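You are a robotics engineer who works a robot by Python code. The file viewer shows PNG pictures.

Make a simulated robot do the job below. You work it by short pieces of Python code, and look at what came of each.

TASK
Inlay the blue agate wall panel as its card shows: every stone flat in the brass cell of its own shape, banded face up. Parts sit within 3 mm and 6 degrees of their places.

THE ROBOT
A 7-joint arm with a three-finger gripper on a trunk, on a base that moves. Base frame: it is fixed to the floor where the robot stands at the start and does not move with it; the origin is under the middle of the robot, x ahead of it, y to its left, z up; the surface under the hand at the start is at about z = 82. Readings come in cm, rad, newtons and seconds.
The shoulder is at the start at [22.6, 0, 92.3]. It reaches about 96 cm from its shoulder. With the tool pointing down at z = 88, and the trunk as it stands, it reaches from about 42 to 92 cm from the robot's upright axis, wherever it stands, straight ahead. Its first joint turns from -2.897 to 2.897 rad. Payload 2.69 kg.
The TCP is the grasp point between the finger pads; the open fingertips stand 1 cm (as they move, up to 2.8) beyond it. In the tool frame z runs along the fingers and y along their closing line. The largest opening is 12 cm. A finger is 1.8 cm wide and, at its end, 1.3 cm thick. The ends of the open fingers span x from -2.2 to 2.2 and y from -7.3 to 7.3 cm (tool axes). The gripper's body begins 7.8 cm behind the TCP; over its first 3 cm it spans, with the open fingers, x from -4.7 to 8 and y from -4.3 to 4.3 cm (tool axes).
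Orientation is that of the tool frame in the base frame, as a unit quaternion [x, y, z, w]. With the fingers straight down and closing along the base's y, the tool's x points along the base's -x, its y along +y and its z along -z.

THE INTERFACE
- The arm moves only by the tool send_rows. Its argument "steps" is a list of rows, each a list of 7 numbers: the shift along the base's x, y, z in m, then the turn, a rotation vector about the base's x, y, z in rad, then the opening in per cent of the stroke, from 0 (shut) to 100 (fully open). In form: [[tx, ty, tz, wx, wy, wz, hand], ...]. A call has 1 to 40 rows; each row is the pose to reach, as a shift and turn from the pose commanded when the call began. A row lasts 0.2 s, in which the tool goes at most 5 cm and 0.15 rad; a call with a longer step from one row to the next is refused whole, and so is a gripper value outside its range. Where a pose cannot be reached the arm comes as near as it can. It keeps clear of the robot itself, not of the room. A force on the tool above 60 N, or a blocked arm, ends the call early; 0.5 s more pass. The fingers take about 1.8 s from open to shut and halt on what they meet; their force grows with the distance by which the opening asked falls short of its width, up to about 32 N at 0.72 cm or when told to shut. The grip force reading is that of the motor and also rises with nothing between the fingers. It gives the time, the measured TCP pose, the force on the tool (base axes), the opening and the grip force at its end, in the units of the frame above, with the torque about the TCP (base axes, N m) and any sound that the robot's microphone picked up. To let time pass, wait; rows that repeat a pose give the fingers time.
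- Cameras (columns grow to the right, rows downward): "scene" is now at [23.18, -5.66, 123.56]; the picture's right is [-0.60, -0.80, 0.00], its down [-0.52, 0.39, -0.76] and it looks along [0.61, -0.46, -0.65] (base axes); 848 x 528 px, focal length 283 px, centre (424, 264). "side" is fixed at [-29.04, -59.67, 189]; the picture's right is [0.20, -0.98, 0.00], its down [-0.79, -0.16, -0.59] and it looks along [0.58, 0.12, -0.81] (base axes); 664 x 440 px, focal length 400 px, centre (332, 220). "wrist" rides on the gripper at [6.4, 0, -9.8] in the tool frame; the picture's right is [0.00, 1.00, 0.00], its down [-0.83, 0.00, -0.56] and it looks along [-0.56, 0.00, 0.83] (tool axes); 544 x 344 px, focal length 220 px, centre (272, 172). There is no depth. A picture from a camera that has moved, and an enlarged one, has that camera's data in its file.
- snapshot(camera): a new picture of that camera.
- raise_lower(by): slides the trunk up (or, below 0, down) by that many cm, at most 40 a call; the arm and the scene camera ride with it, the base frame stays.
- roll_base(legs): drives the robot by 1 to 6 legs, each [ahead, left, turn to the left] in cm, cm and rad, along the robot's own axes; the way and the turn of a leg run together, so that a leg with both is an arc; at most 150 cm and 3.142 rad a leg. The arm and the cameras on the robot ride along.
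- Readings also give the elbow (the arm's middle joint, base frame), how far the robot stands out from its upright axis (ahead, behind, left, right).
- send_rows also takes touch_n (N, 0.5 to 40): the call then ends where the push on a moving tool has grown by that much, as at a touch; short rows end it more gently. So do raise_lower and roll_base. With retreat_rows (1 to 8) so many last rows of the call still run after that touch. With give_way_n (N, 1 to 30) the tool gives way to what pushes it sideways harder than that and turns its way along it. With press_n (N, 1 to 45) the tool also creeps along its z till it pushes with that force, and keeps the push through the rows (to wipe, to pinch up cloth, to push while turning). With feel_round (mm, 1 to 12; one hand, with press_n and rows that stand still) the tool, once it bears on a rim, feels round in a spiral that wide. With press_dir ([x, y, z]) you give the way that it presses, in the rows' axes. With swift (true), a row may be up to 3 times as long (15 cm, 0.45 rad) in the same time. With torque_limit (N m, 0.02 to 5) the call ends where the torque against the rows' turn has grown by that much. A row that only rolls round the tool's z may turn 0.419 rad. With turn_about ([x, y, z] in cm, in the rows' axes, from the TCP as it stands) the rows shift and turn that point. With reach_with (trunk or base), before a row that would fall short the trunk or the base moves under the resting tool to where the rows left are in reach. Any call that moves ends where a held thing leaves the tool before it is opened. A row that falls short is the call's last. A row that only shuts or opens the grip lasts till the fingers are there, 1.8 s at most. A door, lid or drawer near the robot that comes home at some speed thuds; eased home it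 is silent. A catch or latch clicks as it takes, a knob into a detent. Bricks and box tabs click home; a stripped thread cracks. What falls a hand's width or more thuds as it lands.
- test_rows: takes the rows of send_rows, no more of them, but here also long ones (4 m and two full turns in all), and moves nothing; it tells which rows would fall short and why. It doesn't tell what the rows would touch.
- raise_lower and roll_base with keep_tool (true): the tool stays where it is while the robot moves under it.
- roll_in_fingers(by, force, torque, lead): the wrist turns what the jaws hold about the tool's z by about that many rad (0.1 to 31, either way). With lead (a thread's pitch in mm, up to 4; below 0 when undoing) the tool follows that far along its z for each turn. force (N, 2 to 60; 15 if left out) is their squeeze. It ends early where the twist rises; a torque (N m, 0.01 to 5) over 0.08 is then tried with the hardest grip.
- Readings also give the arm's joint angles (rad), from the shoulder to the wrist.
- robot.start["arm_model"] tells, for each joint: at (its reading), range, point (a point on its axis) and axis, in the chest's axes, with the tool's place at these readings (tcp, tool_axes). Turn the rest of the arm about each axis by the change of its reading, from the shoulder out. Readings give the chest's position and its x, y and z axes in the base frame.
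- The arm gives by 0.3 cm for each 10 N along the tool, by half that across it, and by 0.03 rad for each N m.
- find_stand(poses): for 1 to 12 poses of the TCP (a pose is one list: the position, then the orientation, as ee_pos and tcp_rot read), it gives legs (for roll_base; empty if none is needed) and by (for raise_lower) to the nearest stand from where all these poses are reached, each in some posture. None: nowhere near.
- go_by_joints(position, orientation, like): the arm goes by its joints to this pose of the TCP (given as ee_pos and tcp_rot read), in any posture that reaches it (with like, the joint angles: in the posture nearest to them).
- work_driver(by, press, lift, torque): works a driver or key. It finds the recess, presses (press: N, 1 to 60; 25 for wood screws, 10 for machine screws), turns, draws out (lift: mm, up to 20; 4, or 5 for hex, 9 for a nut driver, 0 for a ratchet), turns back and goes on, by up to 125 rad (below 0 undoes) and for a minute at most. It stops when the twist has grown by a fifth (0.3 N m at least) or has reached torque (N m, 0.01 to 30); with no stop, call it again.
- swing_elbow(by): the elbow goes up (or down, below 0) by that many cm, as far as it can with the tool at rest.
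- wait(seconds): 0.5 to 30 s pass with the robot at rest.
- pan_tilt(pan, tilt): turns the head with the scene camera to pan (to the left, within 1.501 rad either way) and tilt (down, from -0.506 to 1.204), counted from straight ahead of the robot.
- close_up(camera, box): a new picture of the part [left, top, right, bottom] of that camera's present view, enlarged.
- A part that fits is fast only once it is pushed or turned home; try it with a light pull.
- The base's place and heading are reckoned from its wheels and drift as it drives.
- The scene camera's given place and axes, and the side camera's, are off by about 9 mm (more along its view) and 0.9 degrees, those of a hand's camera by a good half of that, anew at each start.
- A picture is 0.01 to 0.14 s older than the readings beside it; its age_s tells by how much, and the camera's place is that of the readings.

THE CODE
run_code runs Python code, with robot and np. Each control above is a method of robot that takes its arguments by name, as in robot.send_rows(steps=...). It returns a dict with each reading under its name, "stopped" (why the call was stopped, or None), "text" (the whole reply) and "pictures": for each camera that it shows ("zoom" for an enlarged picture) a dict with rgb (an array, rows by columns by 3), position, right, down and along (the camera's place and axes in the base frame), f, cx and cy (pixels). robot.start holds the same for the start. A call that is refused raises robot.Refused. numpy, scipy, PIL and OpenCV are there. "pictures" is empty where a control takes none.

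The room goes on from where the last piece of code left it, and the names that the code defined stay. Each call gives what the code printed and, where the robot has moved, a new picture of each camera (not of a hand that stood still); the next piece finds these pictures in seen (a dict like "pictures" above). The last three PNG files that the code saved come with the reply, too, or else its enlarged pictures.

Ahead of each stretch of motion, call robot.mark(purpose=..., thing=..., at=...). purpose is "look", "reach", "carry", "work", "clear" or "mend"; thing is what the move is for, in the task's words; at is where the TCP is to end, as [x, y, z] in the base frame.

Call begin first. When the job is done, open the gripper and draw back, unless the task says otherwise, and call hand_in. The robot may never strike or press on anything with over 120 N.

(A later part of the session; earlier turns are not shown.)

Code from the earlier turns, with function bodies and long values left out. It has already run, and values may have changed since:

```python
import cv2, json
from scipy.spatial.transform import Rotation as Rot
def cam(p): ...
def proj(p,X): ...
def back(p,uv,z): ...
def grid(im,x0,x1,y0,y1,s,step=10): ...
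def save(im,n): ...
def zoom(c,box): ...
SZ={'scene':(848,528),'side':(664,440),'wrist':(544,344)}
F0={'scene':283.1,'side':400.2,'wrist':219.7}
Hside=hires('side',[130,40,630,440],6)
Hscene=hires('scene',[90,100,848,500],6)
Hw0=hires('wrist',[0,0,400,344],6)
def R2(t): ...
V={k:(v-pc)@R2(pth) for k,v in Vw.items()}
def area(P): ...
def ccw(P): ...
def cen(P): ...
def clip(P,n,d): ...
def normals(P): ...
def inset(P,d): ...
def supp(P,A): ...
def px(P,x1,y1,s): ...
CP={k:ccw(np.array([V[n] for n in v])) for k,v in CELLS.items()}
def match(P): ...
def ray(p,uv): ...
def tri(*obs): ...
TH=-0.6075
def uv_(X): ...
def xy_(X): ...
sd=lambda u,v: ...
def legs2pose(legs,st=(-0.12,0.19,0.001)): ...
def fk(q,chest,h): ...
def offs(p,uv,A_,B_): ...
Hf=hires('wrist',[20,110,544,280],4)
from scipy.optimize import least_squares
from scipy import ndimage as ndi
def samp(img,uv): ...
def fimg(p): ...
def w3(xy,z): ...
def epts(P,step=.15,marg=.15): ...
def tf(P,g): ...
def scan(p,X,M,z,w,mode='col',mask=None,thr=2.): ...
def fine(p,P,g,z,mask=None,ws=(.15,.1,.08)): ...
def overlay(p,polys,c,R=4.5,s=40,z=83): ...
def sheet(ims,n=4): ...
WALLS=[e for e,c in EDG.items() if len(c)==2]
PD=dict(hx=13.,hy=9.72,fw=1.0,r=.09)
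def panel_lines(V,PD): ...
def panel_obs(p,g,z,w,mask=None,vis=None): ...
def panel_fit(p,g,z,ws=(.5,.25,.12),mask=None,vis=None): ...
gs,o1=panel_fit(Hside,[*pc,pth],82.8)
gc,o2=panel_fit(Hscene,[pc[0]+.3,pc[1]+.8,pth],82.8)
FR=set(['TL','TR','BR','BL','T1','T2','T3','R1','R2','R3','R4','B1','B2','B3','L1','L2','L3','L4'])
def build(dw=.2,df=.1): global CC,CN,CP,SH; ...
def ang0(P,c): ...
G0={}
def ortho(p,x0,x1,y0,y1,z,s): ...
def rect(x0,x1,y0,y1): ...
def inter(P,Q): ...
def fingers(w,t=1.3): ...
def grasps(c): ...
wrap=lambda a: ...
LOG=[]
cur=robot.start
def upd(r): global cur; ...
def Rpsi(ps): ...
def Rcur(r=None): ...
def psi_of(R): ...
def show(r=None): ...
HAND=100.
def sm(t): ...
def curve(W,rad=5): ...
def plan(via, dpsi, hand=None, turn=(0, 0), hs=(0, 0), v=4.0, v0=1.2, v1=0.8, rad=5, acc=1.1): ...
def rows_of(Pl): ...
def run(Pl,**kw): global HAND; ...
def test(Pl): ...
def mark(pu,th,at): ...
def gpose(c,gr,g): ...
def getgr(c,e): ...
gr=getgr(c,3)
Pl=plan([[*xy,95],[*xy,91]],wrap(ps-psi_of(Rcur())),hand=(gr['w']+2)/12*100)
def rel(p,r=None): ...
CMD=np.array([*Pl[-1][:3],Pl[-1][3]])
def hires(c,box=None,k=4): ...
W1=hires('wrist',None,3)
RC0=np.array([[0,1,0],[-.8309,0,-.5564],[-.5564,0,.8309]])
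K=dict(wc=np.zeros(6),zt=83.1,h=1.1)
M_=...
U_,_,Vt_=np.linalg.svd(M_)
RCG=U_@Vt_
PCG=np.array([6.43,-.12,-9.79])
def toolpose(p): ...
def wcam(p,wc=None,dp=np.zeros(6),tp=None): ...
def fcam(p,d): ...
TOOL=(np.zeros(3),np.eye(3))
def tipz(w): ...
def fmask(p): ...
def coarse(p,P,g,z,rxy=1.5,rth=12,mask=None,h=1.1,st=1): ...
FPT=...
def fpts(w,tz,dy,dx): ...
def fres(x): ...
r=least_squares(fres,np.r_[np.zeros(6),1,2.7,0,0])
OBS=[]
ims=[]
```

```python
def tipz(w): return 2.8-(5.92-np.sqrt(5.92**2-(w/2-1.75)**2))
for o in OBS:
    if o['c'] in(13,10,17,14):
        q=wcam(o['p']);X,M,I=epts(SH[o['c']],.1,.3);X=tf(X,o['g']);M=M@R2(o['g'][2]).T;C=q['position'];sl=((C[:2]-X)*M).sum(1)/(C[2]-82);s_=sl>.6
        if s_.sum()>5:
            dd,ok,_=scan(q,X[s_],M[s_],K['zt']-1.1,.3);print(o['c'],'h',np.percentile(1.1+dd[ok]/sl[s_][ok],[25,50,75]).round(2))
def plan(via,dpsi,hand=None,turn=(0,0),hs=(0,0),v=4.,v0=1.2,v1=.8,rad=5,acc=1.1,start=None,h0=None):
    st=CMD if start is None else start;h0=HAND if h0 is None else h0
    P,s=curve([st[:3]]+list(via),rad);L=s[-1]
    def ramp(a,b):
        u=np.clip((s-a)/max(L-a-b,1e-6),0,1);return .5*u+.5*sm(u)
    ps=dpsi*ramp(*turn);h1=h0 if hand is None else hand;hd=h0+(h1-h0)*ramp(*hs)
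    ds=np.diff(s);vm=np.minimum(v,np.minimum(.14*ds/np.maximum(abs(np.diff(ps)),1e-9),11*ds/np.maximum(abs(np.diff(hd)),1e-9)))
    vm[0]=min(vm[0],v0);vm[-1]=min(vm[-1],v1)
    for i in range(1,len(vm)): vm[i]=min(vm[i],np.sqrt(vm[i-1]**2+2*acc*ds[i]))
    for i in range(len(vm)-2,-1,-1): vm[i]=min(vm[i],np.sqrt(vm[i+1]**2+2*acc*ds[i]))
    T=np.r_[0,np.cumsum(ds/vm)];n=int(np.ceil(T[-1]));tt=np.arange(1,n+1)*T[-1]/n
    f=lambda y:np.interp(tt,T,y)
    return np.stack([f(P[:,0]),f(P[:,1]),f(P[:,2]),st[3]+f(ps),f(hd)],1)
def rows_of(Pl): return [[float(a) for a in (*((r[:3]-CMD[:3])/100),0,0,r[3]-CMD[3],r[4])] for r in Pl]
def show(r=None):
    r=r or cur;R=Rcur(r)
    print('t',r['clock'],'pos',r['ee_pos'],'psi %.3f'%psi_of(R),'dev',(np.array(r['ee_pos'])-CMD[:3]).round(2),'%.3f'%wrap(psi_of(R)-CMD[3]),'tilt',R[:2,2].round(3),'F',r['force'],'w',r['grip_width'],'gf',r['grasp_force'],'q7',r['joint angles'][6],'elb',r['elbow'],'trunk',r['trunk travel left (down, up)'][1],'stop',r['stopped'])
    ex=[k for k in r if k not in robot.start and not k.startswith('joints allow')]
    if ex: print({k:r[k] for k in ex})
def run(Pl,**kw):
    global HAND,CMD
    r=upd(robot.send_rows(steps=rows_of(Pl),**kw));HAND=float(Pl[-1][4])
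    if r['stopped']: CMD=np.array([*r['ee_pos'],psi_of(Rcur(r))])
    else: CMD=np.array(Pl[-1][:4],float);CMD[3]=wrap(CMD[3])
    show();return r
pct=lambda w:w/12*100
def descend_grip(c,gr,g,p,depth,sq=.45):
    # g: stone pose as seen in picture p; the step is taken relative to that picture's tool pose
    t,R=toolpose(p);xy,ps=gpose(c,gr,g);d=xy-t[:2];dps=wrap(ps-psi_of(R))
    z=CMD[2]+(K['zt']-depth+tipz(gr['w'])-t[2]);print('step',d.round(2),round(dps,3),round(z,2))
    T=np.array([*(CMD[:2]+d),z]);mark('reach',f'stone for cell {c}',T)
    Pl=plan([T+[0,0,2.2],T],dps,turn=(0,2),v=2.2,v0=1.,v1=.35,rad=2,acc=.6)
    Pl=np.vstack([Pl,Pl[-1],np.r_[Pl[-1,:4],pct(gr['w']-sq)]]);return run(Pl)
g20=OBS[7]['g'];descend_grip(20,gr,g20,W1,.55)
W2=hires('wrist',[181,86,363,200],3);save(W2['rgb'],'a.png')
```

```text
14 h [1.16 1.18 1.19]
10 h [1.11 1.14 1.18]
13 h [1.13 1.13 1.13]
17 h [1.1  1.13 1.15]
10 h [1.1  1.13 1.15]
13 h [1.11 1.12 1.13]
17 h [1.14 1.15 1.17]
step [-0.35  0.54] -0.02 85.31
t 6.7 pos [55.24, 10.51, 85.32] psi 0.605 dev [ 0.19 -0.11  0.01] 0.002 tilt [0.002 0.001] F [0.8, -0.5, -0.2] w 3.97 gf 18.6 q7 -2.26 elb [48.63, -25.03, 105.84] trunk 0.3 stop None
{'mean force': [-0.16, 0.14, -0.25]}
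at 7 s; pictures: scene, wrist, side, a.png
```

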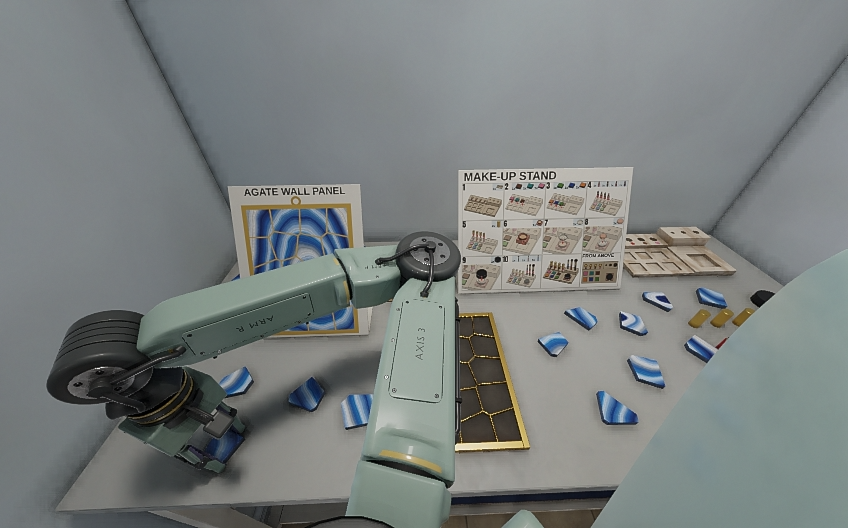

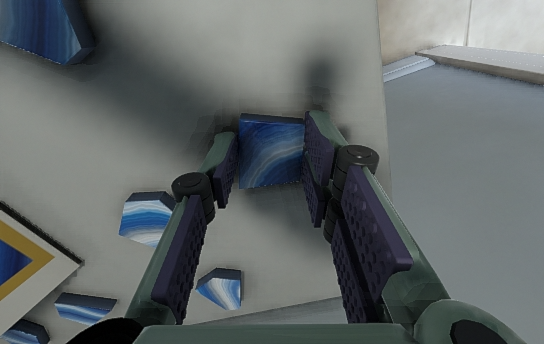

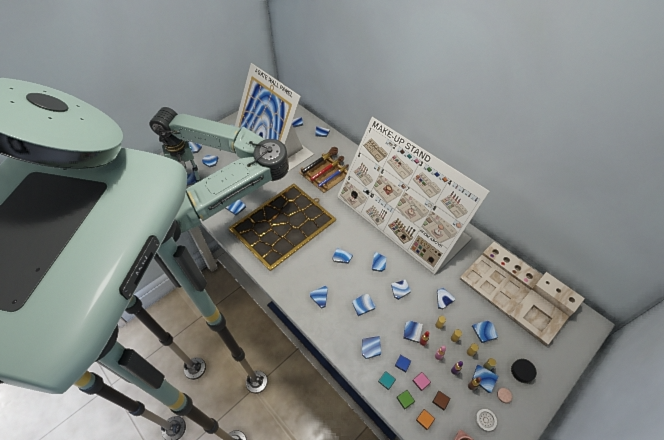

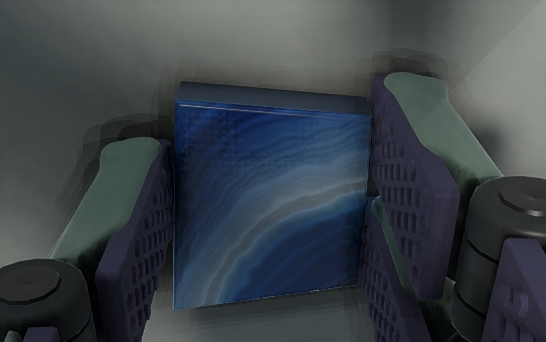

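```python
HT=(np.zeros(3),Rpsi(0))
def inhand(p,c,gr,zs,g0=None):
    q=wcam(p,tp=HT)
    if g0 is None: g0=np.r_[-R2(-gr['ph'])@gr['o'],-gr['ph']]
    g,sc=coarse(q,SH[c],g0,zs,.6,5);g,o=fine(q,SH[c],g,zs,ws=(.1,.06,.05))
    print('in hand',g.round(3),'vs',g0.round(3),round(sc,2),'grow',round(o['grow'],3),o['n'].round(2),o['per'])
    return g,o,overlay(q,[(tf(SH[c],g),(255,0,0))],[0,0],4.5,45,zs)
zs=-(tipz(3.9)-.55)
W2=hires('wrist',[181,86,363,200],6)
gh,o,im=inhand(W2,20,gr,zs);save(im,'b.png')
im=W2['rgb'].copy();q=wcam(W2,tp=TOOL)
for u in proj(q,fpts(3.97,2.8,0.03,0)): cv2.circle(im,(int(u[0]),int(u[1])),2,(255,0,0),-1)
for u in o['uv']: cv2.circle(im,(int(u[0]),int(u[1])),1,(0,255,0),-1)
save(im,'a.png')
PG=np.array([43.15,-27.6,-0.607])
def place_pose(c,gh,PG):
    ps=wrap(PG[2]-gh[2]);return tf(CC[c],PG)-R2(ps)@gh[:2],ps
xy,ps=place_pose(20,gh,PG);print(xy,ps)
Pl=plan([[*CMD[:2],92],[*xy,92],[*xy,88.3]],wrap(ps-CMD[3]),turn=(3,2));test(Pl)
```

```text
in hand [ 0.435 -0.141 -0.075] vs [ 0.4   -0.065 -0.082] 2.6 grow 0.007 0.92 [-0.0, 0.0, -0.0, 0.0]
[ 29.7014483  -27.69938775] -0.5321572466856805
16 rows: would fall short: row 7, 8, 9, 10, 11, 12, 13, 14, 15, 16 (row 7: joint 4 at its end (1 is at the shoulder); short by 3.8 cm and 0.105 rad; another posture of the arm reaches the last pose; with reach_with the robot looks for a place from which the rows are in reach)
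at 7 s; pictures: scene, wrist, side, b.png, a.png
```

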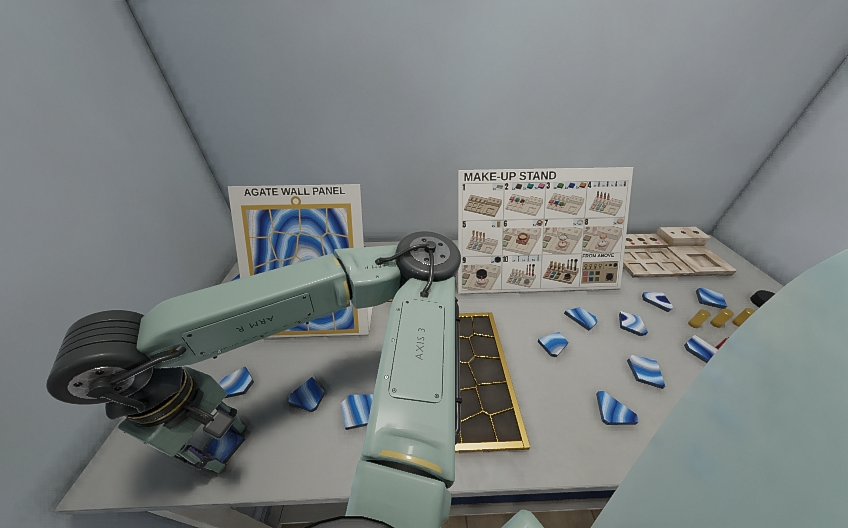

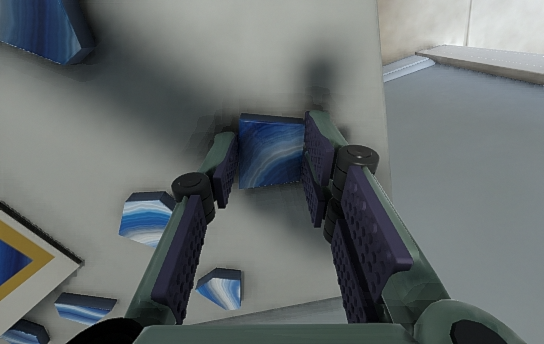

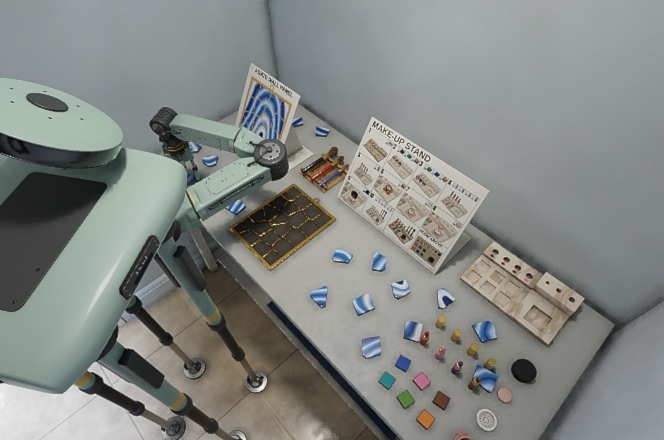

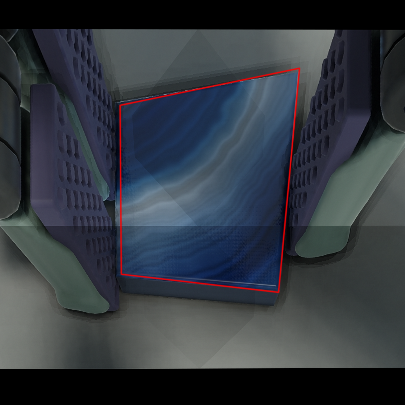

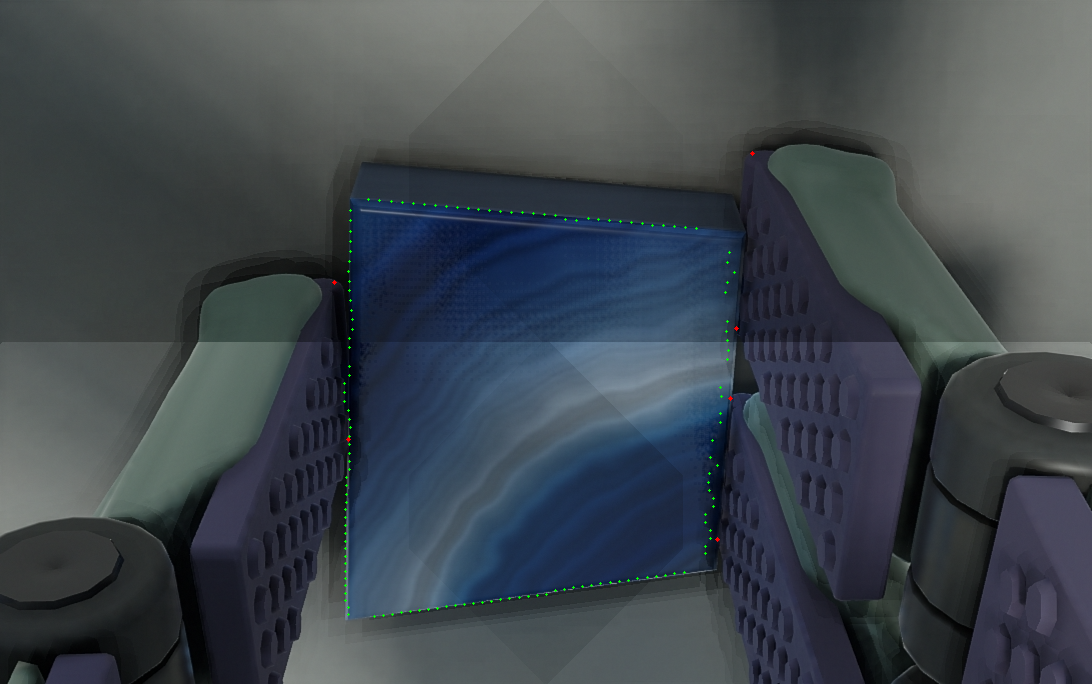

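```python
def leg_to(bxy,h1):
    x,y,h=cur['robot x, y, heading'];t=wrap(h1-h);d=(np.array(bxy)-[x,y])@R2(h)
    M=np.array([[np.sin(t),-(1-np.cos(t))],[1-np.cos(t),np.sin(t)]])/t if abs(t)>1e-6 else np.eye(2)
    return [*[float(a) for a in np.linalg.solve(M,d)],float(t)]
def resync():
    global CMD
    _,_,t,R=fk(np.array(cur['joint angles']),np.array(cur['chest position']),cur['robot x, y, heading'][2])
    CMD=np.array([*((t+np.array(cur['ee_pos']))/2),psi_of(Rcur())])
mark('carry','stone for cell 20',[*xy,88.3])
run(plan([[*CMD[:2],92]],0,v=2.5,v0=.6,v1=1.2,acc=.7))
if cur['grip_width']>3.8:
    bx=xy_([-0.35,-7.2]);lg=leg_to(bx,TH-.45);print(bx,lg)
    upd(robot.roll_base(legs=[lg]));resync();show();print(cur['robot x, y, heading'],cur['chest position'])
```

```text
t 8.1 pos [55.06, 10.68, 92.04] psi 0.607 dev [0.01 0.06 0.04] 0.004 tilt [0.001 0.003] F [-0.1, 0.3, -0.8] w 3.97 gf 18.8 q7 -2.265 elb [48.6, -24.48, 109.57] trunk 0.3 stop None
[-4.39725634 -5.7119731 ] [-0.7542174595768935, -7.603329374289906, -1.0585]
t 11.1 pos [31.16, -49.19, 92.13] psi -0.466 dev [-0.02  0.03  0.06] 0.000 tilt [0.003 0.003] F [0.1, -0.2, -0.6] w 3.97 gf 19.0 q7 -2.267 elb [-2.46, -60.15, 109.44] trunk 0.5 stop None
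[-4.38, -6.39, -1.074] [1.6, -17.0, 103.05]
at 11 s; pictures: scene, wrist, side
```

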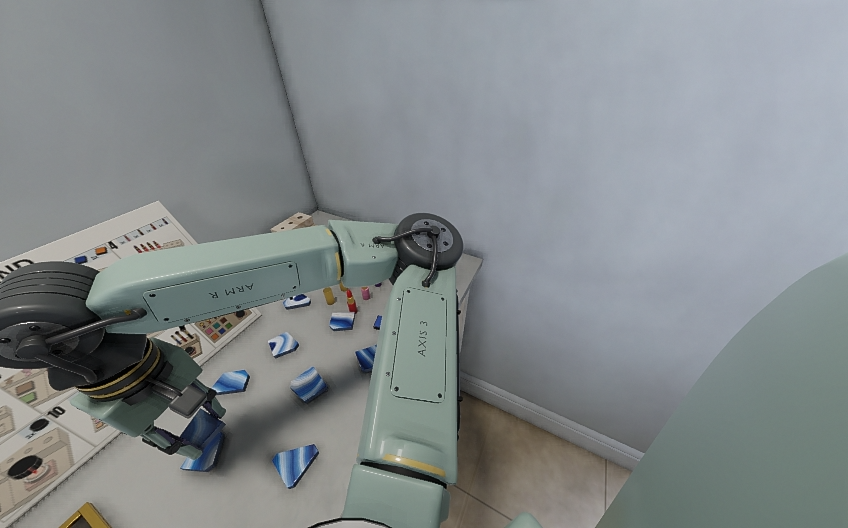

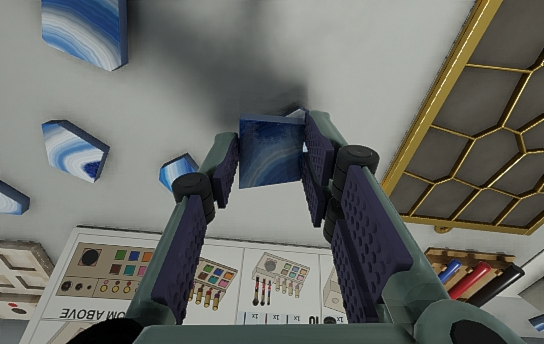

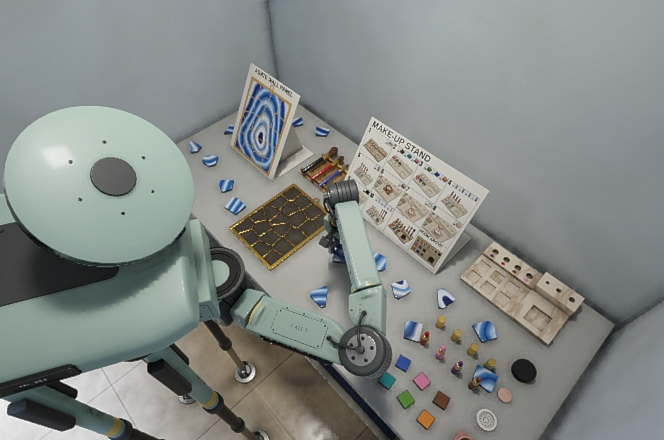

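```python
mark('look','panel',CMD[:3])
upd(robot.pan_tilt(pan=0.4,tilt=0.85))
W3=hires('wrist',None,3)
Hside2=hires('side',[170,60,340,275],6)
def mk2(p,extra):
    m0=fmask(p)
    def m(uv):
        r=m0(uv)
        for P in extra: r=r|inpoly(uv,P)
        return r
    return m
def inpoly(X,P):
    P=ccw(np.asarray(P,float));N,_=normals(P);return ((X@N.T-(P*N).sum(1))<=0).all(-1)
def heldpoly(p,c,gh,zs):
    q=wcam(p,tp=HT);Q=tf(inset(SH[c],-.12),gh)
    return cv2.convexHull(np.vstack([proj(q,w3(Q,zs+.1)),proj(q,w3(Q,zs-1.2))]).astype(np.float32))[:,0].astype(float)
K['zw']=82.75
q=wcam(W3);m=mk2(W3,[heldpoly(W3,20,gh,zs)])
for c in (16,15,11):
    g,sc=coarse(q,SH[c],G0[c],K['zt'],2,6,m);g,o=fine(q,SH[c],g,K['zt'],m);print(c,g.round(3),G0[c].round(3),round(sc,2),round(o['grow'],3),o['n'].round(2),o['per']);OBS.append(dict(p=W3,c=c,uv=o['uv'],I=o['I'],g=g))
g,o=panel_fit(q,PG,K['zw'],ws=(1,.8,.5,.25,.15),mask=m);print(g,len(o['res']),np.median(abs(o['res'])))
def pan_ov(q,g,z,s=30):
    polys=[(tf(P,g),(255,0,0)) for P in CP.values()]+[(tf(rect(-PD['hx']-PD['fw'],PD['hx']+PD['fw'],-PD['hy']-PD['fw'],PD['hy']+PD['fw']),g),(0,255,0))]
    return overlay(q,polys,g,18,s,z)
save(pan_ov(q,g,K['zw'],24),'a.png')
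```

```text
16 [ 19.787 -57.883   3.682] [ 20.118 -58.683   3.7  ] 2.04 -0.018 0.6 [-0.0, 0.01, -0.0, None, 0.0, 0.02]
15 [ 26.551 -67.744   0.377] [ 27.044 -68.517   0.384] 4.02 0.019 0.99 [-0.03, 0.01, -0.0, -0.0, 0.0]
11 [ 26.053 -80.46    0.67 ] [ 26.656 -81.078   0.663] 1.49 0.022 0.32 [None, None, None, 0.0, -0.0, -0.0]
[ 43.20654071 -27.37000009  -0.61899081] 231 0.02851616666853358
at 13 s; pictures: scene, wrist, side, a.png
```

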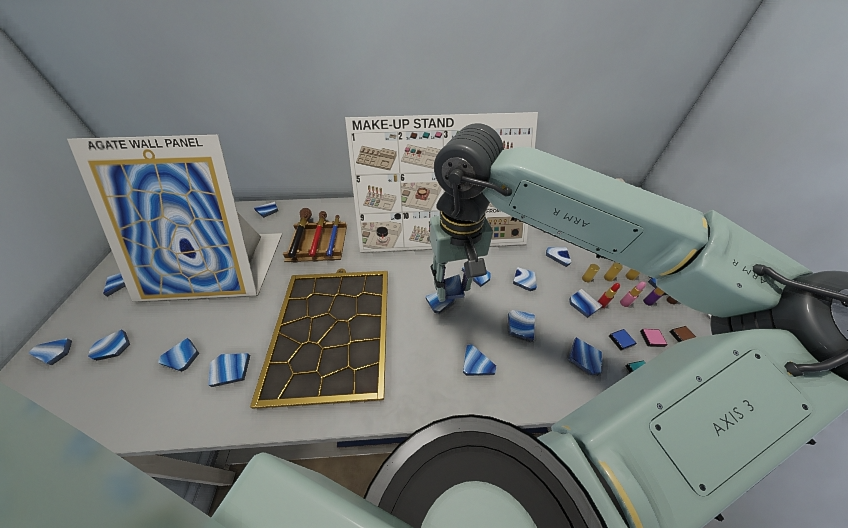

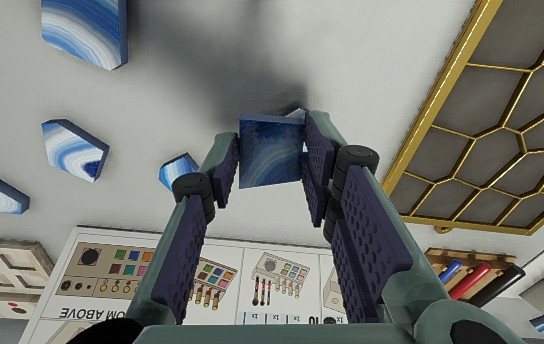

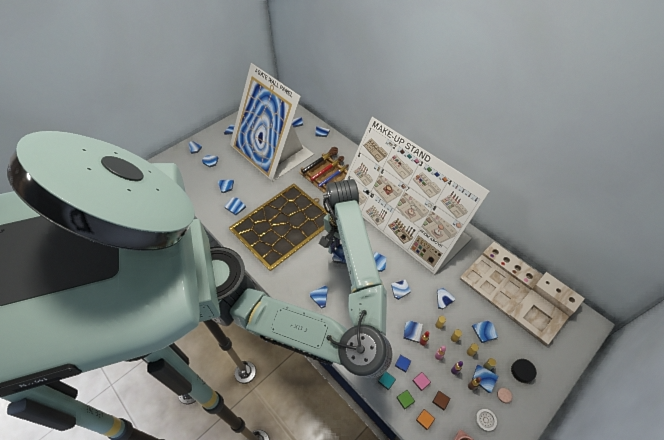

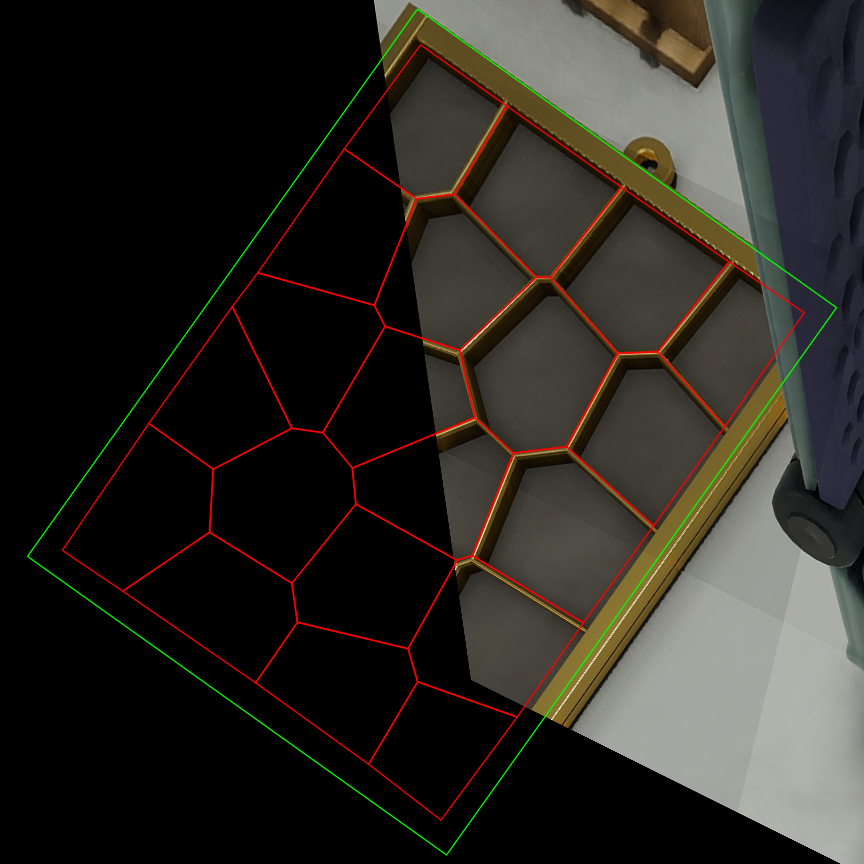

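```python
Hs2=hires('scene',[245,260,395,415],6)
PG=np.array([43.1,-27.4,-0.617])
xy,ps=place_pose(20,gh,PG);mark('carry','stone for cell 20',[*xy,88.2])
Pl=plan([[*xy,91],[*xy,88.2]],wrap(ps-CMD[3]),turn=(0,2));test(Pl)
run(Pl)
W4=hires('wrist',None,3)
q=wcam(W4);m=mk2(W4,[heldpoly(W4,20,gh,zs)])
for z in (82.7,82.8,82.9,83.):
    g,o=panel_fit(q,PG,z,ws=(.8,.5,.25,.15),mask=m);print(z,g,len(o['res']),np.median(abs(o['res'])))
save(W4['rgb'],'a.png')
```

```text
8 rows: would fall short: row 5, 6, 7, 8 (row 5: joint 4 at its end (1 is at the shoulder); short by 0.5 cm and 0.0 rad; the last pose is in reach with the trunk moved by -10.0 cm; with reach_with the robot looks for a place from which the rows are in reach)
t 14.5 pos [30.13, -32.86, 91.19] psi -0.528 dev [ 0.48 -5.5   2.99] 0.014 tilt [-0.003  0.003] F [-0.3, 0.8, -0.4] w 3.97 gf 19.3 q7 -1.667 elb [6.44, -60.33, 113.93] trunk 0.5 stop None
{'out of reach, approached as far as the arm can': 'row 6 (row 6: joint 4 at its end (1 is at the shoulder); short by 3.6 cm and 0.017 rad)'}
82.7 [ 43.01262055 -27.6311791   -0.6210392 ] 333 0.015951439229684807
82.8 [ 42.97900392 -27.67221946  -0.61971093] 362 0.0098535159722304
82.9 [ 42.95229144 -27.70324611  -0.61752395] 416 0.028808650463541047
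83.0 [ 42.92408078 -27.72154099  -0.6145149 ] 438 0.030860326596158835
at 14 s; pictures: scene, wrist, side, a.png
```

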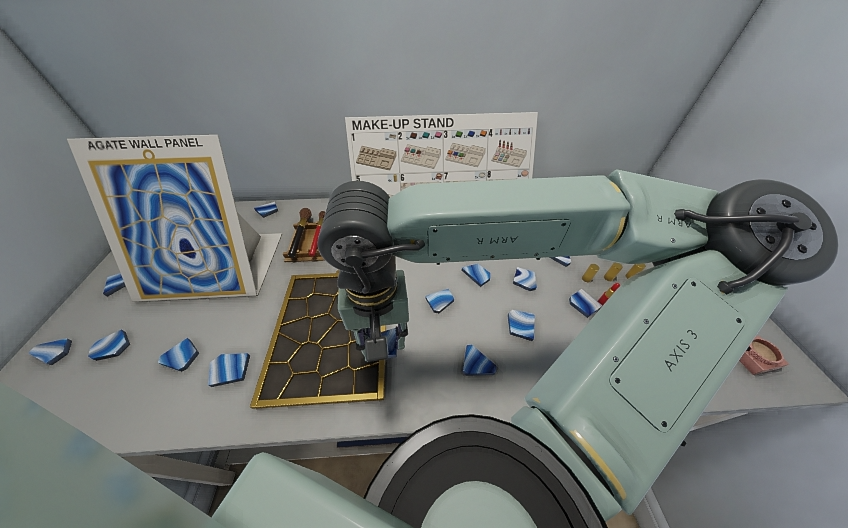

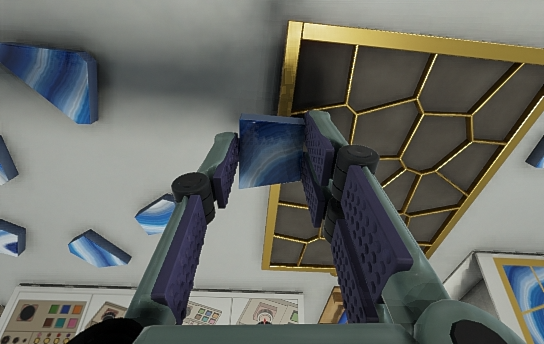

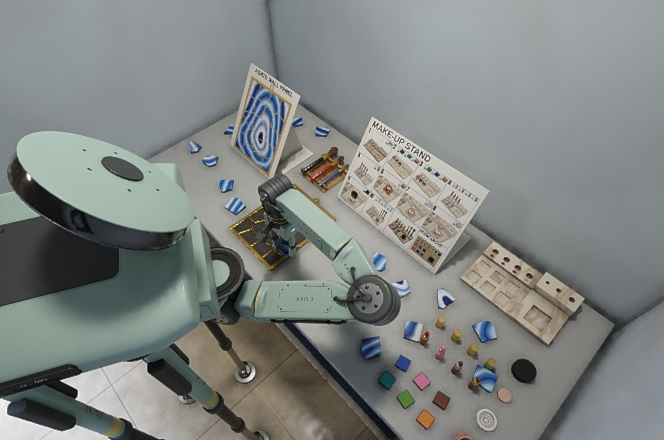

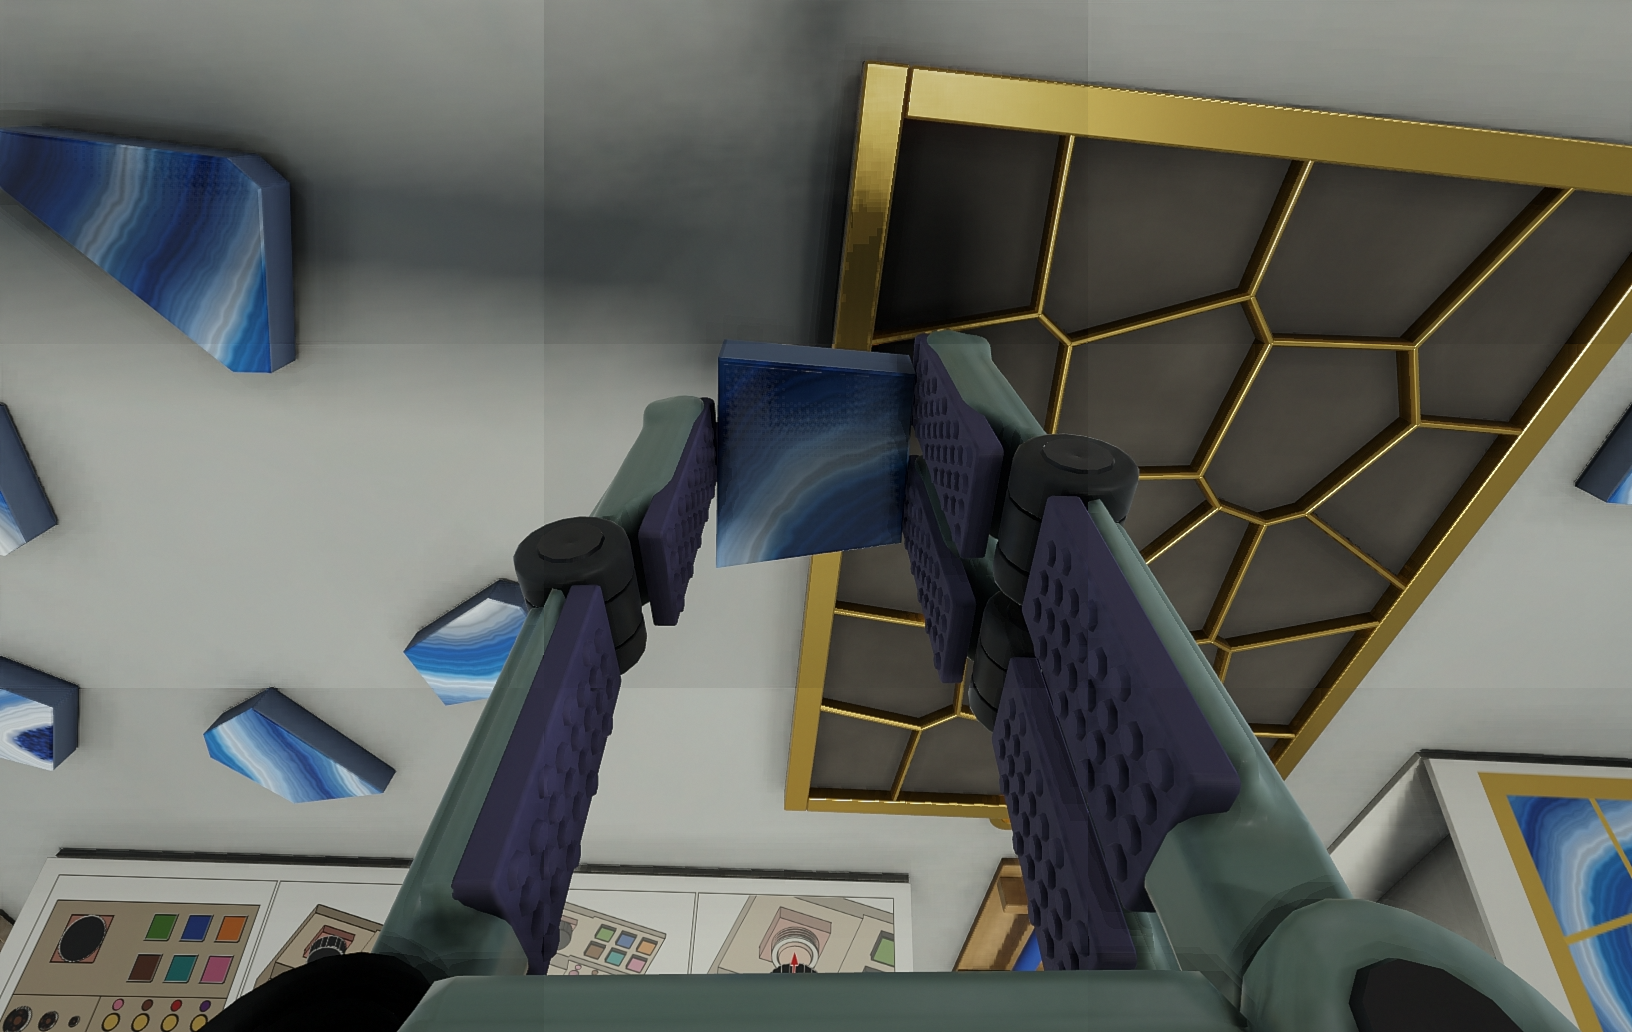

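```python
W4.pop('cmd');W4.pop('tp',None);resync()
PD.update(fw=1.15)
PV=[dict(p=W3,ex=[heldpoly(W3,20,gh,zs)],w=1),dict(p=W4,ex=[heldpoly(W4,20,gh,zs)],w=1),dict(p=Hs2,w=0),dict(p=Hscene,w=0),dict(p=Hside2,w=0)]
PG=np.array([42.98,-27.67,-0.6197]);K['zw']=82.8
for v in PV:
    v['d']=np.zeros(6);v['m']=mk2(v['p'],v['ex']) if v['w'] else None
    if not v['w']:
        g0={id(Hs2):PG,id(Hscene):gc,id(Hside2):gs}[id(v['p'])]
        if v['p'] is Hs2:
            cs=back(Hs2,(np.array([(291,275),(388,271),(384,400),(250,406)])-[245,260])*6,82.8)[:,:2];g0=np.r_[cs.mean(0),PG[2]]
        g,o=panel_fit(v['p'],g0,82.8,ws=(.6,.4,.25,.15));print(g,np.median(abs(o['res'])))
        C=cam(v['p'])[0];dth=PG[2]-g[2];v['d'][:2]=PG[:2]+R2(dth)@(C[:2]-g[:2])-C[:2];v['d'][5]=dth
def vcam(v,d=None,wc=None):
    d=v['d'] if d is None else d
    return wcam(v['p'],wc,d) if v['w'] else fcam(v['p'],d)
INN=[k for k in V if k not in FR];FRV=[k for k in V if k in FR and k not in('TL','TR','BL','BR')]
def packV(): return np.r_[np.concatenate([V[k] for k in INN]),[V[k][1] if k[0] in 'TB' else V[k][0] for k in FRV],PD['hx'],PD['hy'],PD['fw'],PD['r']]
def unpackV(x):
    U={k:x[2*i:2*i+2] for i,k in enumerate(INN)};n=2*len(INN);hx,hy,fw,r=x[n+len(FRV):n+len(FRV)+4]
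    for i,k in enumerate(FRV): t=x[n+i];U[k]=np.array({'T':(hx,t),'B':(-hx,t),'L':(t,hy),'R':(t,-hy)}[k[0]])
    U.update(TL=np.array([hx,hy]),TR=np.array([hx,-hy]),BL=np.array([-hx,hy]),BR=np.array([-hx,-hy]));return U,dict(hx=hx,hy=hy,fw=fw,r=r)
def lines_arr(U,D):
    Ls=panel_lines(U,D);a=np.array([l[0] for l in Ls]);b=np.array([l[1] for l in Ls]);e=b-a;e/=np.linalg.norm(e,axis=1)[:,None]
    return a,np.stack([e[:,1],-e[:,0]],1),np.array([l[2] if l[2]>0 else .03 for l in Ls]),np.array([0 if l[2]>0 else .03 for l in Ls])
def pres(q,o,g,z,LA):
    a,n,r,s=[t[o['I']] for t in LA];X=(back(q,o['uv'],z)[:,:2]-g[:2])@R2(g[2]);C=q['position'];Cl=(C[:2]-g[:2])@R2(g[2])
    sl=((a-Cl)*n).sum(1)/(C[2]-z);return (((X-a)*n).sum(1)-(r*np.sqrt(1+sl*sl)-r*sl-s))/np.sqrt(1+sl*sl)
for it,w in enumerate((.3,.15,.1)):
    for v in PV: v['o']=panel_obs(vcam(v),PG,K['zw'],w,v['m'])
    x0=np.r_[packV(),PG,K['zw'],np.concatenate([v['d'] for v in PV])];nv=len(packV());xv0=packV()
    def f(x):
        U,D=unpackV(x[:nv]);LA=lines_arr(U,D);g=x[nv:nv+3];z=x[nv+3];out=[]
        for i,v in enumerate(PV):
            d=x[nv+4+6*i:nv+10+6*i];e=pres(vcam(v,d),v['o'],g,z,LA)/.015;out.append(np.sign(e)*np.sqrt(np.log1p(e*e))*.6)
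            out.append(d/([.05]*3+[.004]*3 if v['w'] else [1.2]*3+[.02]*3))
        return np.r_[np.concatenate(out),(x[:nv]-xv0)/.3]
    r=least_squares(f,x0,max_nfev=40);x=r.x;V,PD=unpackV(x[:nv]);PG=x[nv:nv+3];K['zw']=x[nv+3]
    for i,v in enumerate(PV): v['d']=x[nv+4+6*i:nv+10+6*i]
    print(PG.round(4),round(K['zw'],3),{k:round(a,3) for k,a in PD.items()})
for v in PV: print(v['d'].round(4),len(v['o']['I']),np.percentile(abs(pres(vcam(v),v['o'],PG,K['zw'],lines_arr(V,PD))),[50,90]).round(3))
build(.2,.1)
save(pan_ov(vcam(PV[1]),PG,K['zw'],32),'a.png')
```

```text
[ 42.85098761 -27.71316121  -0.61339303] 0.02470761850150068
[ 43.15768387 -27.56145577  -0.60713287] 0.0311124740214358
[ 42.91255296 -28.26622272  -0.60730649] 0.034277270890407545
[ 42.6896 -27.6298  -0.6152] 83.202 {'hx': np.float64(12.827), 'hy': np.float64(9.844), 'fw': np.float64(0.985), 'r': np.float64(0.082)}
[ 42.6773 -27.6427  -0.6149] 83.204 {'hx': np.float64(12.818), 'hy': np.float64(9.836), 'fw': np.float64(0.985), 'r': np.float64(0.081)}
[ 42.6743 -27.6445  -0.6149] 83.206 {'hx': np.float64(12.816), 'hy': np.float64(9.834), 'fw': np.float64(0.985), 'r': np.float64(0.081)}
[-0.0196  0.0194  0.0032  0.0037  0.0023  0.0027] 326 [0.004 0.01 ]
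[ 0.0198 -0.02   -0.0016  0.0082  0.0005 -0.0001] 535 [0.004 0.01 ]
[ 0.0697  0.2092 -0.0305 -0.0005 -0.0006 -0.0033] 939 [0.005 0.012]
[-0.0543 -0.0995  0.0961  0.0008  0.0014 -0.0096] 854 [0.003 0.01 ]
[-0.0101  0.115  -0.8544  0.0116 -0.001  -0.0064] 901 [0.006 0.015]
at 14 s; pictures: a.png
```

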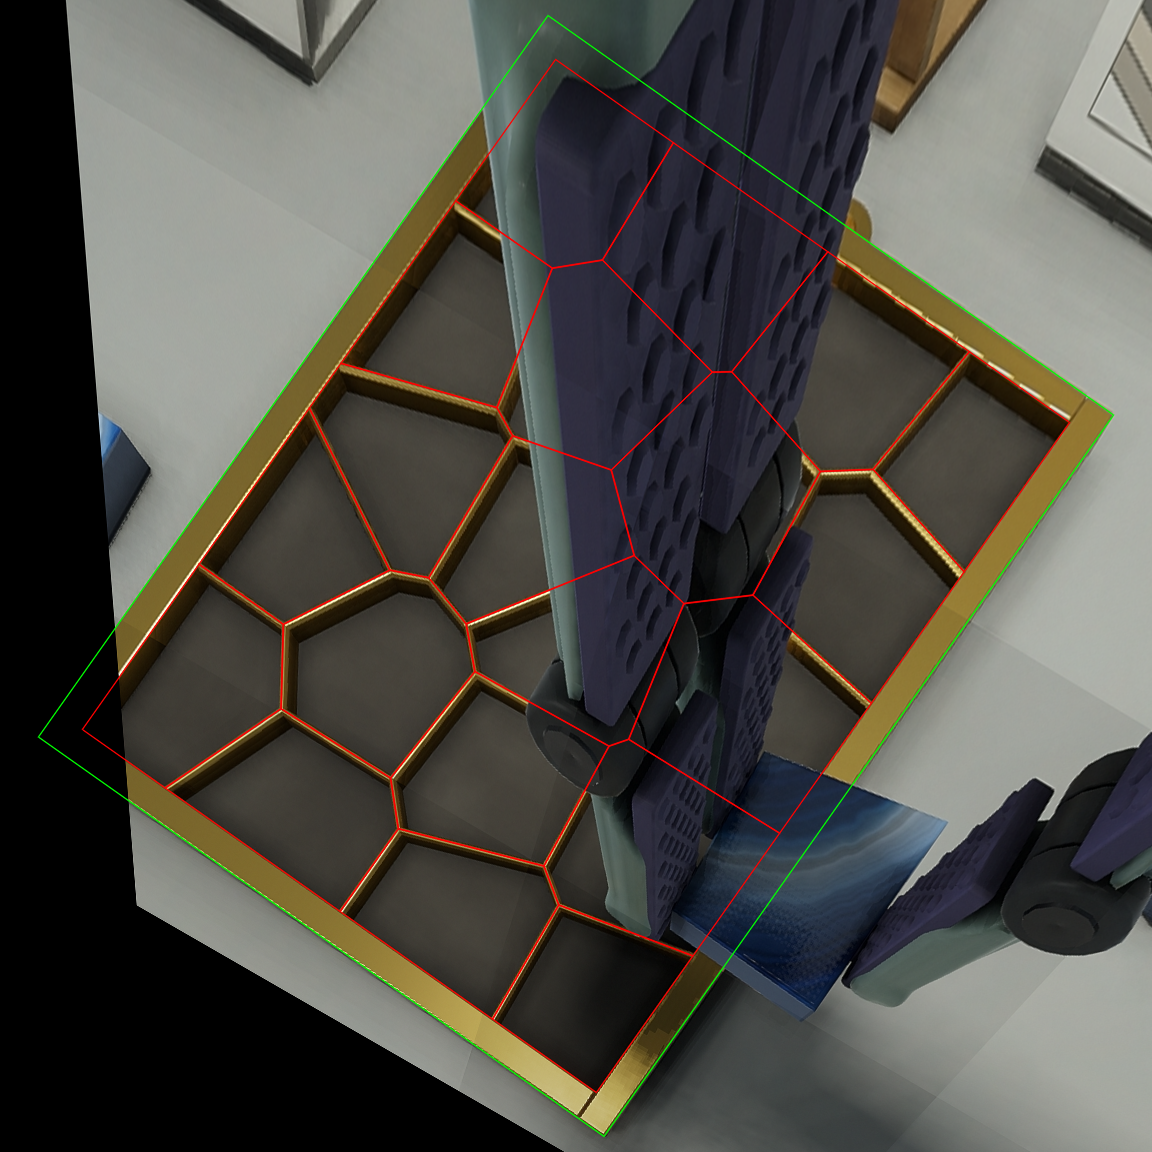

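```python
sc_=13.0/PD['hx'];V={k:v*sc_ for k,v in V.items()};PD={k:float(v*sc_) for k,v in PD.items()};K['zw']=82.95;PG=np.array([42.88,-27.66,-0.615])
x0=np.r_[packV(),PG,K['zw'],np.concatenate([v['d'] for v in PV])];xv0=packV()
def f2(x): return np.r_[f(x),(x[nv-4]-13)/.001]
r=least_squares(f2,x0,max_nfev=60);x=r.x;V,PD=unpackV(x[:nv]);PG=x[nv:nv+3];K['zw']=x[nv+3]
for i,v in enumerate(PV): v['d']=x[nv+4+6*i:nv+10+6*i];print(v['d'].round(4))
print(PG.round(4),round(K['zw'],3),{k:round(float(a),3) for k,a in PD.items()})
build(.25,.25)
# stones seen by the two fixed cameras, with the panel-registered camera poses
qs=fcam(Hside,PV[4]['d']);qc=vcam(PV[3]);ims=[];GS={}
def carry_g(g,g_from,g_to):
    d=g_to[2]-g_from[2];return np.r_[g_to[:2]+R2(d)@(g[:2]-g_from[:2]),g[2]+d]
for c in (19,18,15,11,9,16,8,3,1,2):
    for nm,q in(('side',qs),('scene',qc)):
        if nm=='scene' and c in(8,1,2): continue
        z=K['zw']+.15;g,sc=coarse(q,SH[c],carry_g(G0[c],gs,PG),z,1,4);g,o=fine(q,SH[c],g,z,ws=(.15,.1,.08))
        if nm=='side': GS[c]=g
        print(c,nm,g.round(2),'grow %.3f'%o['grow'],o['per'],''.join('F' if a in FR and b in FR else 'w' for a,b in zip(CN[c],CN[c][1:]+CN[c][:1])))
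```

```text
[-0.0123 -0.089   0.006   0.0032  0.0018  0.0026]
[ 0.0144  0.0879 -0.0078  0.0082  0.0005  0.0002]
[-0.1567  0.3938  0.4148 -0.0006 -0.0007 -0.0031]
[-0.1021  0.3473  0.4098  0.0009  0.0011 -0.0093]
[-0.7891 -0.1891  0.3741  0.0115 -0.0012 -0.0062]
[ 42.9209 -27.5006  -0.6146] 82.953 {'hx': 13.0, 'hy': 9.974, 'fw': 0.998, 'r': 0.082}
19 side [ 34.12 -48.93   2.86] grow 0.034 [-0.0, -0.0, 0.02, 0.0, 0.0] Fwwww
19 scene [ 34.22 -48.8    2.86] grow 0.042 [0.01, -0.01, None, 0.02, -0.02] Fwwww
18 side [ 34.26 -60.48   4.7 ] grow 0.053 [0.0, -0.01, 0.03, 0.02, -0.0] Fwwww
18 scene [ 34.33 -60.37   4.71] grow 0.043 [0.0, -0.01, 0.0, 0.02, -0.01] Fwwww
15 side [ 26.43 -67.87   0.39] grow 0.031 [-0.05, 0.01, -0.01, 0.0, 0.0] wwwww
15 scene [ 26.52 -67.74   0.39] grow 0.043 [-0.03, 0.0, -0.0, 0.0, 0.0] wwwww
11 side [ 25.86 -80.51   0.68] grow 0.009 [-0.02, 0.01, 0.02, -0.02, 0.06, -0.0] wwwwww
11 scene [ 26.01 -80.41   0.69] grow 0.046 [-0.01, -0.0, 0.0, -0.1, -0.0, 0.0] wwwwww
9 side [ 19.69 -45.22   2.16] grow 0.015 [0.0, -0.0, -0.0, 0.02, -0.0, -0.0] wwwwwF
9 scene [ 19.73 -45.13   2.16] grow 0.020 [0.0, 0.0, -0.0, 0.05, 0.0, -0.03] wwwwwF
16 side [ 19.59 -58.     3.69] grow 0.035 [0.0, 0.01, -0.0, 0.04, -0.0, -0.04] wwwFww
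16 scene [ 19.62 -57.82   3.7 ] grow 0.040 [0.0, 0.02, -0.0, 0.01, -0.0, None] wwwFww
8 side [  7.81 -61.84   1.93] grow 0.034 [-0.01, 0.0, -0.02, -0.01, 0.0] wFwww
3 side [ 18.2  -91.86   2.11] grow 0.045 [0.02, 0.02, -0.02, 0.01, -0.01] wwwFw
3 scene [ 18.3  -91.82   2.1 ] grow 0.042 [0.02, -0.02, -0.01, 0.0, -0.0] wwwFw
1 side [ 14.4  -72.45   3.04] grow 0.060 [0.0, -0.09, 0.0, -0.0, -0.0] wwwFF
2 side [  5.46 -91.48   5.91] grow 0.042 [-0.0, None, 0.0, 0.0, -0.0] wwwFw
at 14 s; pictures: none, as the robot has not moved
```

```python
build(.21,.21)
W2['tp']=toolpose(W2)
def sobs(p,c,g,z,m=None,rxy=.6,rth=4,q=None):
    q=q or wcam(p);g,sc=coarse(q,SH[c],g,z,rxy,rth,m);g,o=fine(q,SH[c],g,z,m,ws=(.1,.07,.05));o.update(p=p,c=c,g=g,sc=sc);return o
OB=[]
for o in OBS:
    p=o['p'];n=sobs(p,o['c'],o['g'],K['zt'],mk2(p,[heldpoly(p,20,gh,zs)]) if p is W3 else fmask(p));n['key']=(o['c'],p is W3)
    if n['n']>.4: OB.append(n)
for c in(9,19,18):
    n=sobs(W4,c,GS[c],K['zt'],mk2(W4,[heldpoly(W4,20,gh,zs)]),1);n['key']=(c,True);OB.append(n)
HB=[sobs(p,20,gh,zs,q=wcam(p,tp=HT)) for p in(W2,W3,W4)]
for o in OB+HB: print(o['c'],o['g'].round(3),'%.2f grow %.3f n %.2f'%(o['sc'],o['grow'],o['n']),o['per'])
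q=vcam(PV[1]);C=q['position'];hs=[]
for a,b in WALLS:
    a,b=tf(V[a],PG),tf(V[b],PG);L=np.linalg.norm(b-a);e=(b-a)/L;n=np.array([e[1],-e[0]]);sl=(C[:2]-a)@n/(C[2]-82.4)
    if sl<0: n,sl=-n,-sl
    if L>2 and sl>.55:
        X=a+e*np.linspace(.8,L-.8,8)[:,None]+n*.082;dd,ok,_=scan(q,X,np.tile(n,(8,1)),K['zw']-.5,.16*sl+.03,'yel',PV[1]['m'],thr=.5)
        if ok.sum()>3: hs.append(round(float(.5+np.median(dd[ok])/sl),2))
print('wall heights',hs)
```

```text
20 [55.678 10.798  0.518] 3.54 grow 0.014 n 0.97 [-0.01, 0.01, -0.01, 0.02]
6 [55.293 -2.91   0.38 ] 3.61 grow -0.004 n 0.98 [-0.0, -0.0, -0.0, 0.0, -0.01, 0.0]
14 [65.766  7.184  1.65 ] 4.04 grow -0.018 n 1.00 [-0.0, 0.0, -0.0, -0.0, 0.0, -0.01, 0.0]
10 [71.393 15.866  4.241] 3.91 grow -0.020 n 1.00 [0.01, -0.0, 0.01, -0.01, 0.0]
13 [83.731  4.987  1.886] 4.05 grow 0.017 n 0.86 [0.0, -0.01, 0.0, 0.0]
17 [95.396 -0.111  3.776] 3.34 grow -0.009 n 0.63 [0.0, -0.0, 0.06, 0.01, -0.02]
12 [47.176 -9.288  5.771] 2.06 grow 0.001 n 0.53 [-0.0, None, 0.0, -0.01, 0.0]
20 [55.525 10.729  0.523] 3.54 grow 0.016 n 0.94 [-0.01, 0.0, -0.0, 0.01]
10 [71.194 15.817  4.244] 3.60 grow -0.010 n 0.96 [-0.0, -0.0, 0.01, -0.01, 0.0]
6 [55.169 -2.903  0.382] 1.79 grow -0.023 n 0.47 [None, None, -0.0, 0.0, -0.02, 0.01]
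17 [95.336 -0.112  3.761] 2.04 grow 0.022 n 0.62 [-0.01, 0.0, -0.02, -0.02, 0.0]
16 [ 19.764 -57.854   3.689] 2.02 grow -0.008 n 0.60 [0.0, -0.01, -0.0, None, 0.0, -0.01]
15 [ 26.555 -67.75    0.378] 4.13 grow 0.001 n 0.98 [-0.02, -0.0, 0.01, -0.01, 0.01]
9 [ 19.769 -45.36    2.162] 3.52 grow 0.012 n 0.92 [0.0, -0.03, -0.0, 0.02, -0.0, None]
19 [ 33.863 -48.967   2.858] 0.44 grow 0.000 n 0.10 [None, None, None, 0.0, 0.0]
18 [ 34.462 -60.981   4.689] 2.20 grow 0.016 n 0.26 [0.01, -0.0, -0.0, 0.0, -0.01]
20 [ 0.43  -0.068 -0.076] 2.53 grow 0.008 n 0.98 [0.01, -0.0, -0.0, -0.01]
20 [ 0.416 -0.063 -0.086] 3.24 grow 0.019 n 0.95 [0.0, -0.0, 0.0, -0.01]
20 [ 0.419 -0.066 -0.086] 3.17 grow 0.019 n 0.96 [0.01, -0.01, 0.01, -0.01]
wall heights [0.54, 0.55, 0.59, 0.6, 0.62, 0.61, 0.6]
at 14 s; pictures: none, as the robot has not moved
```

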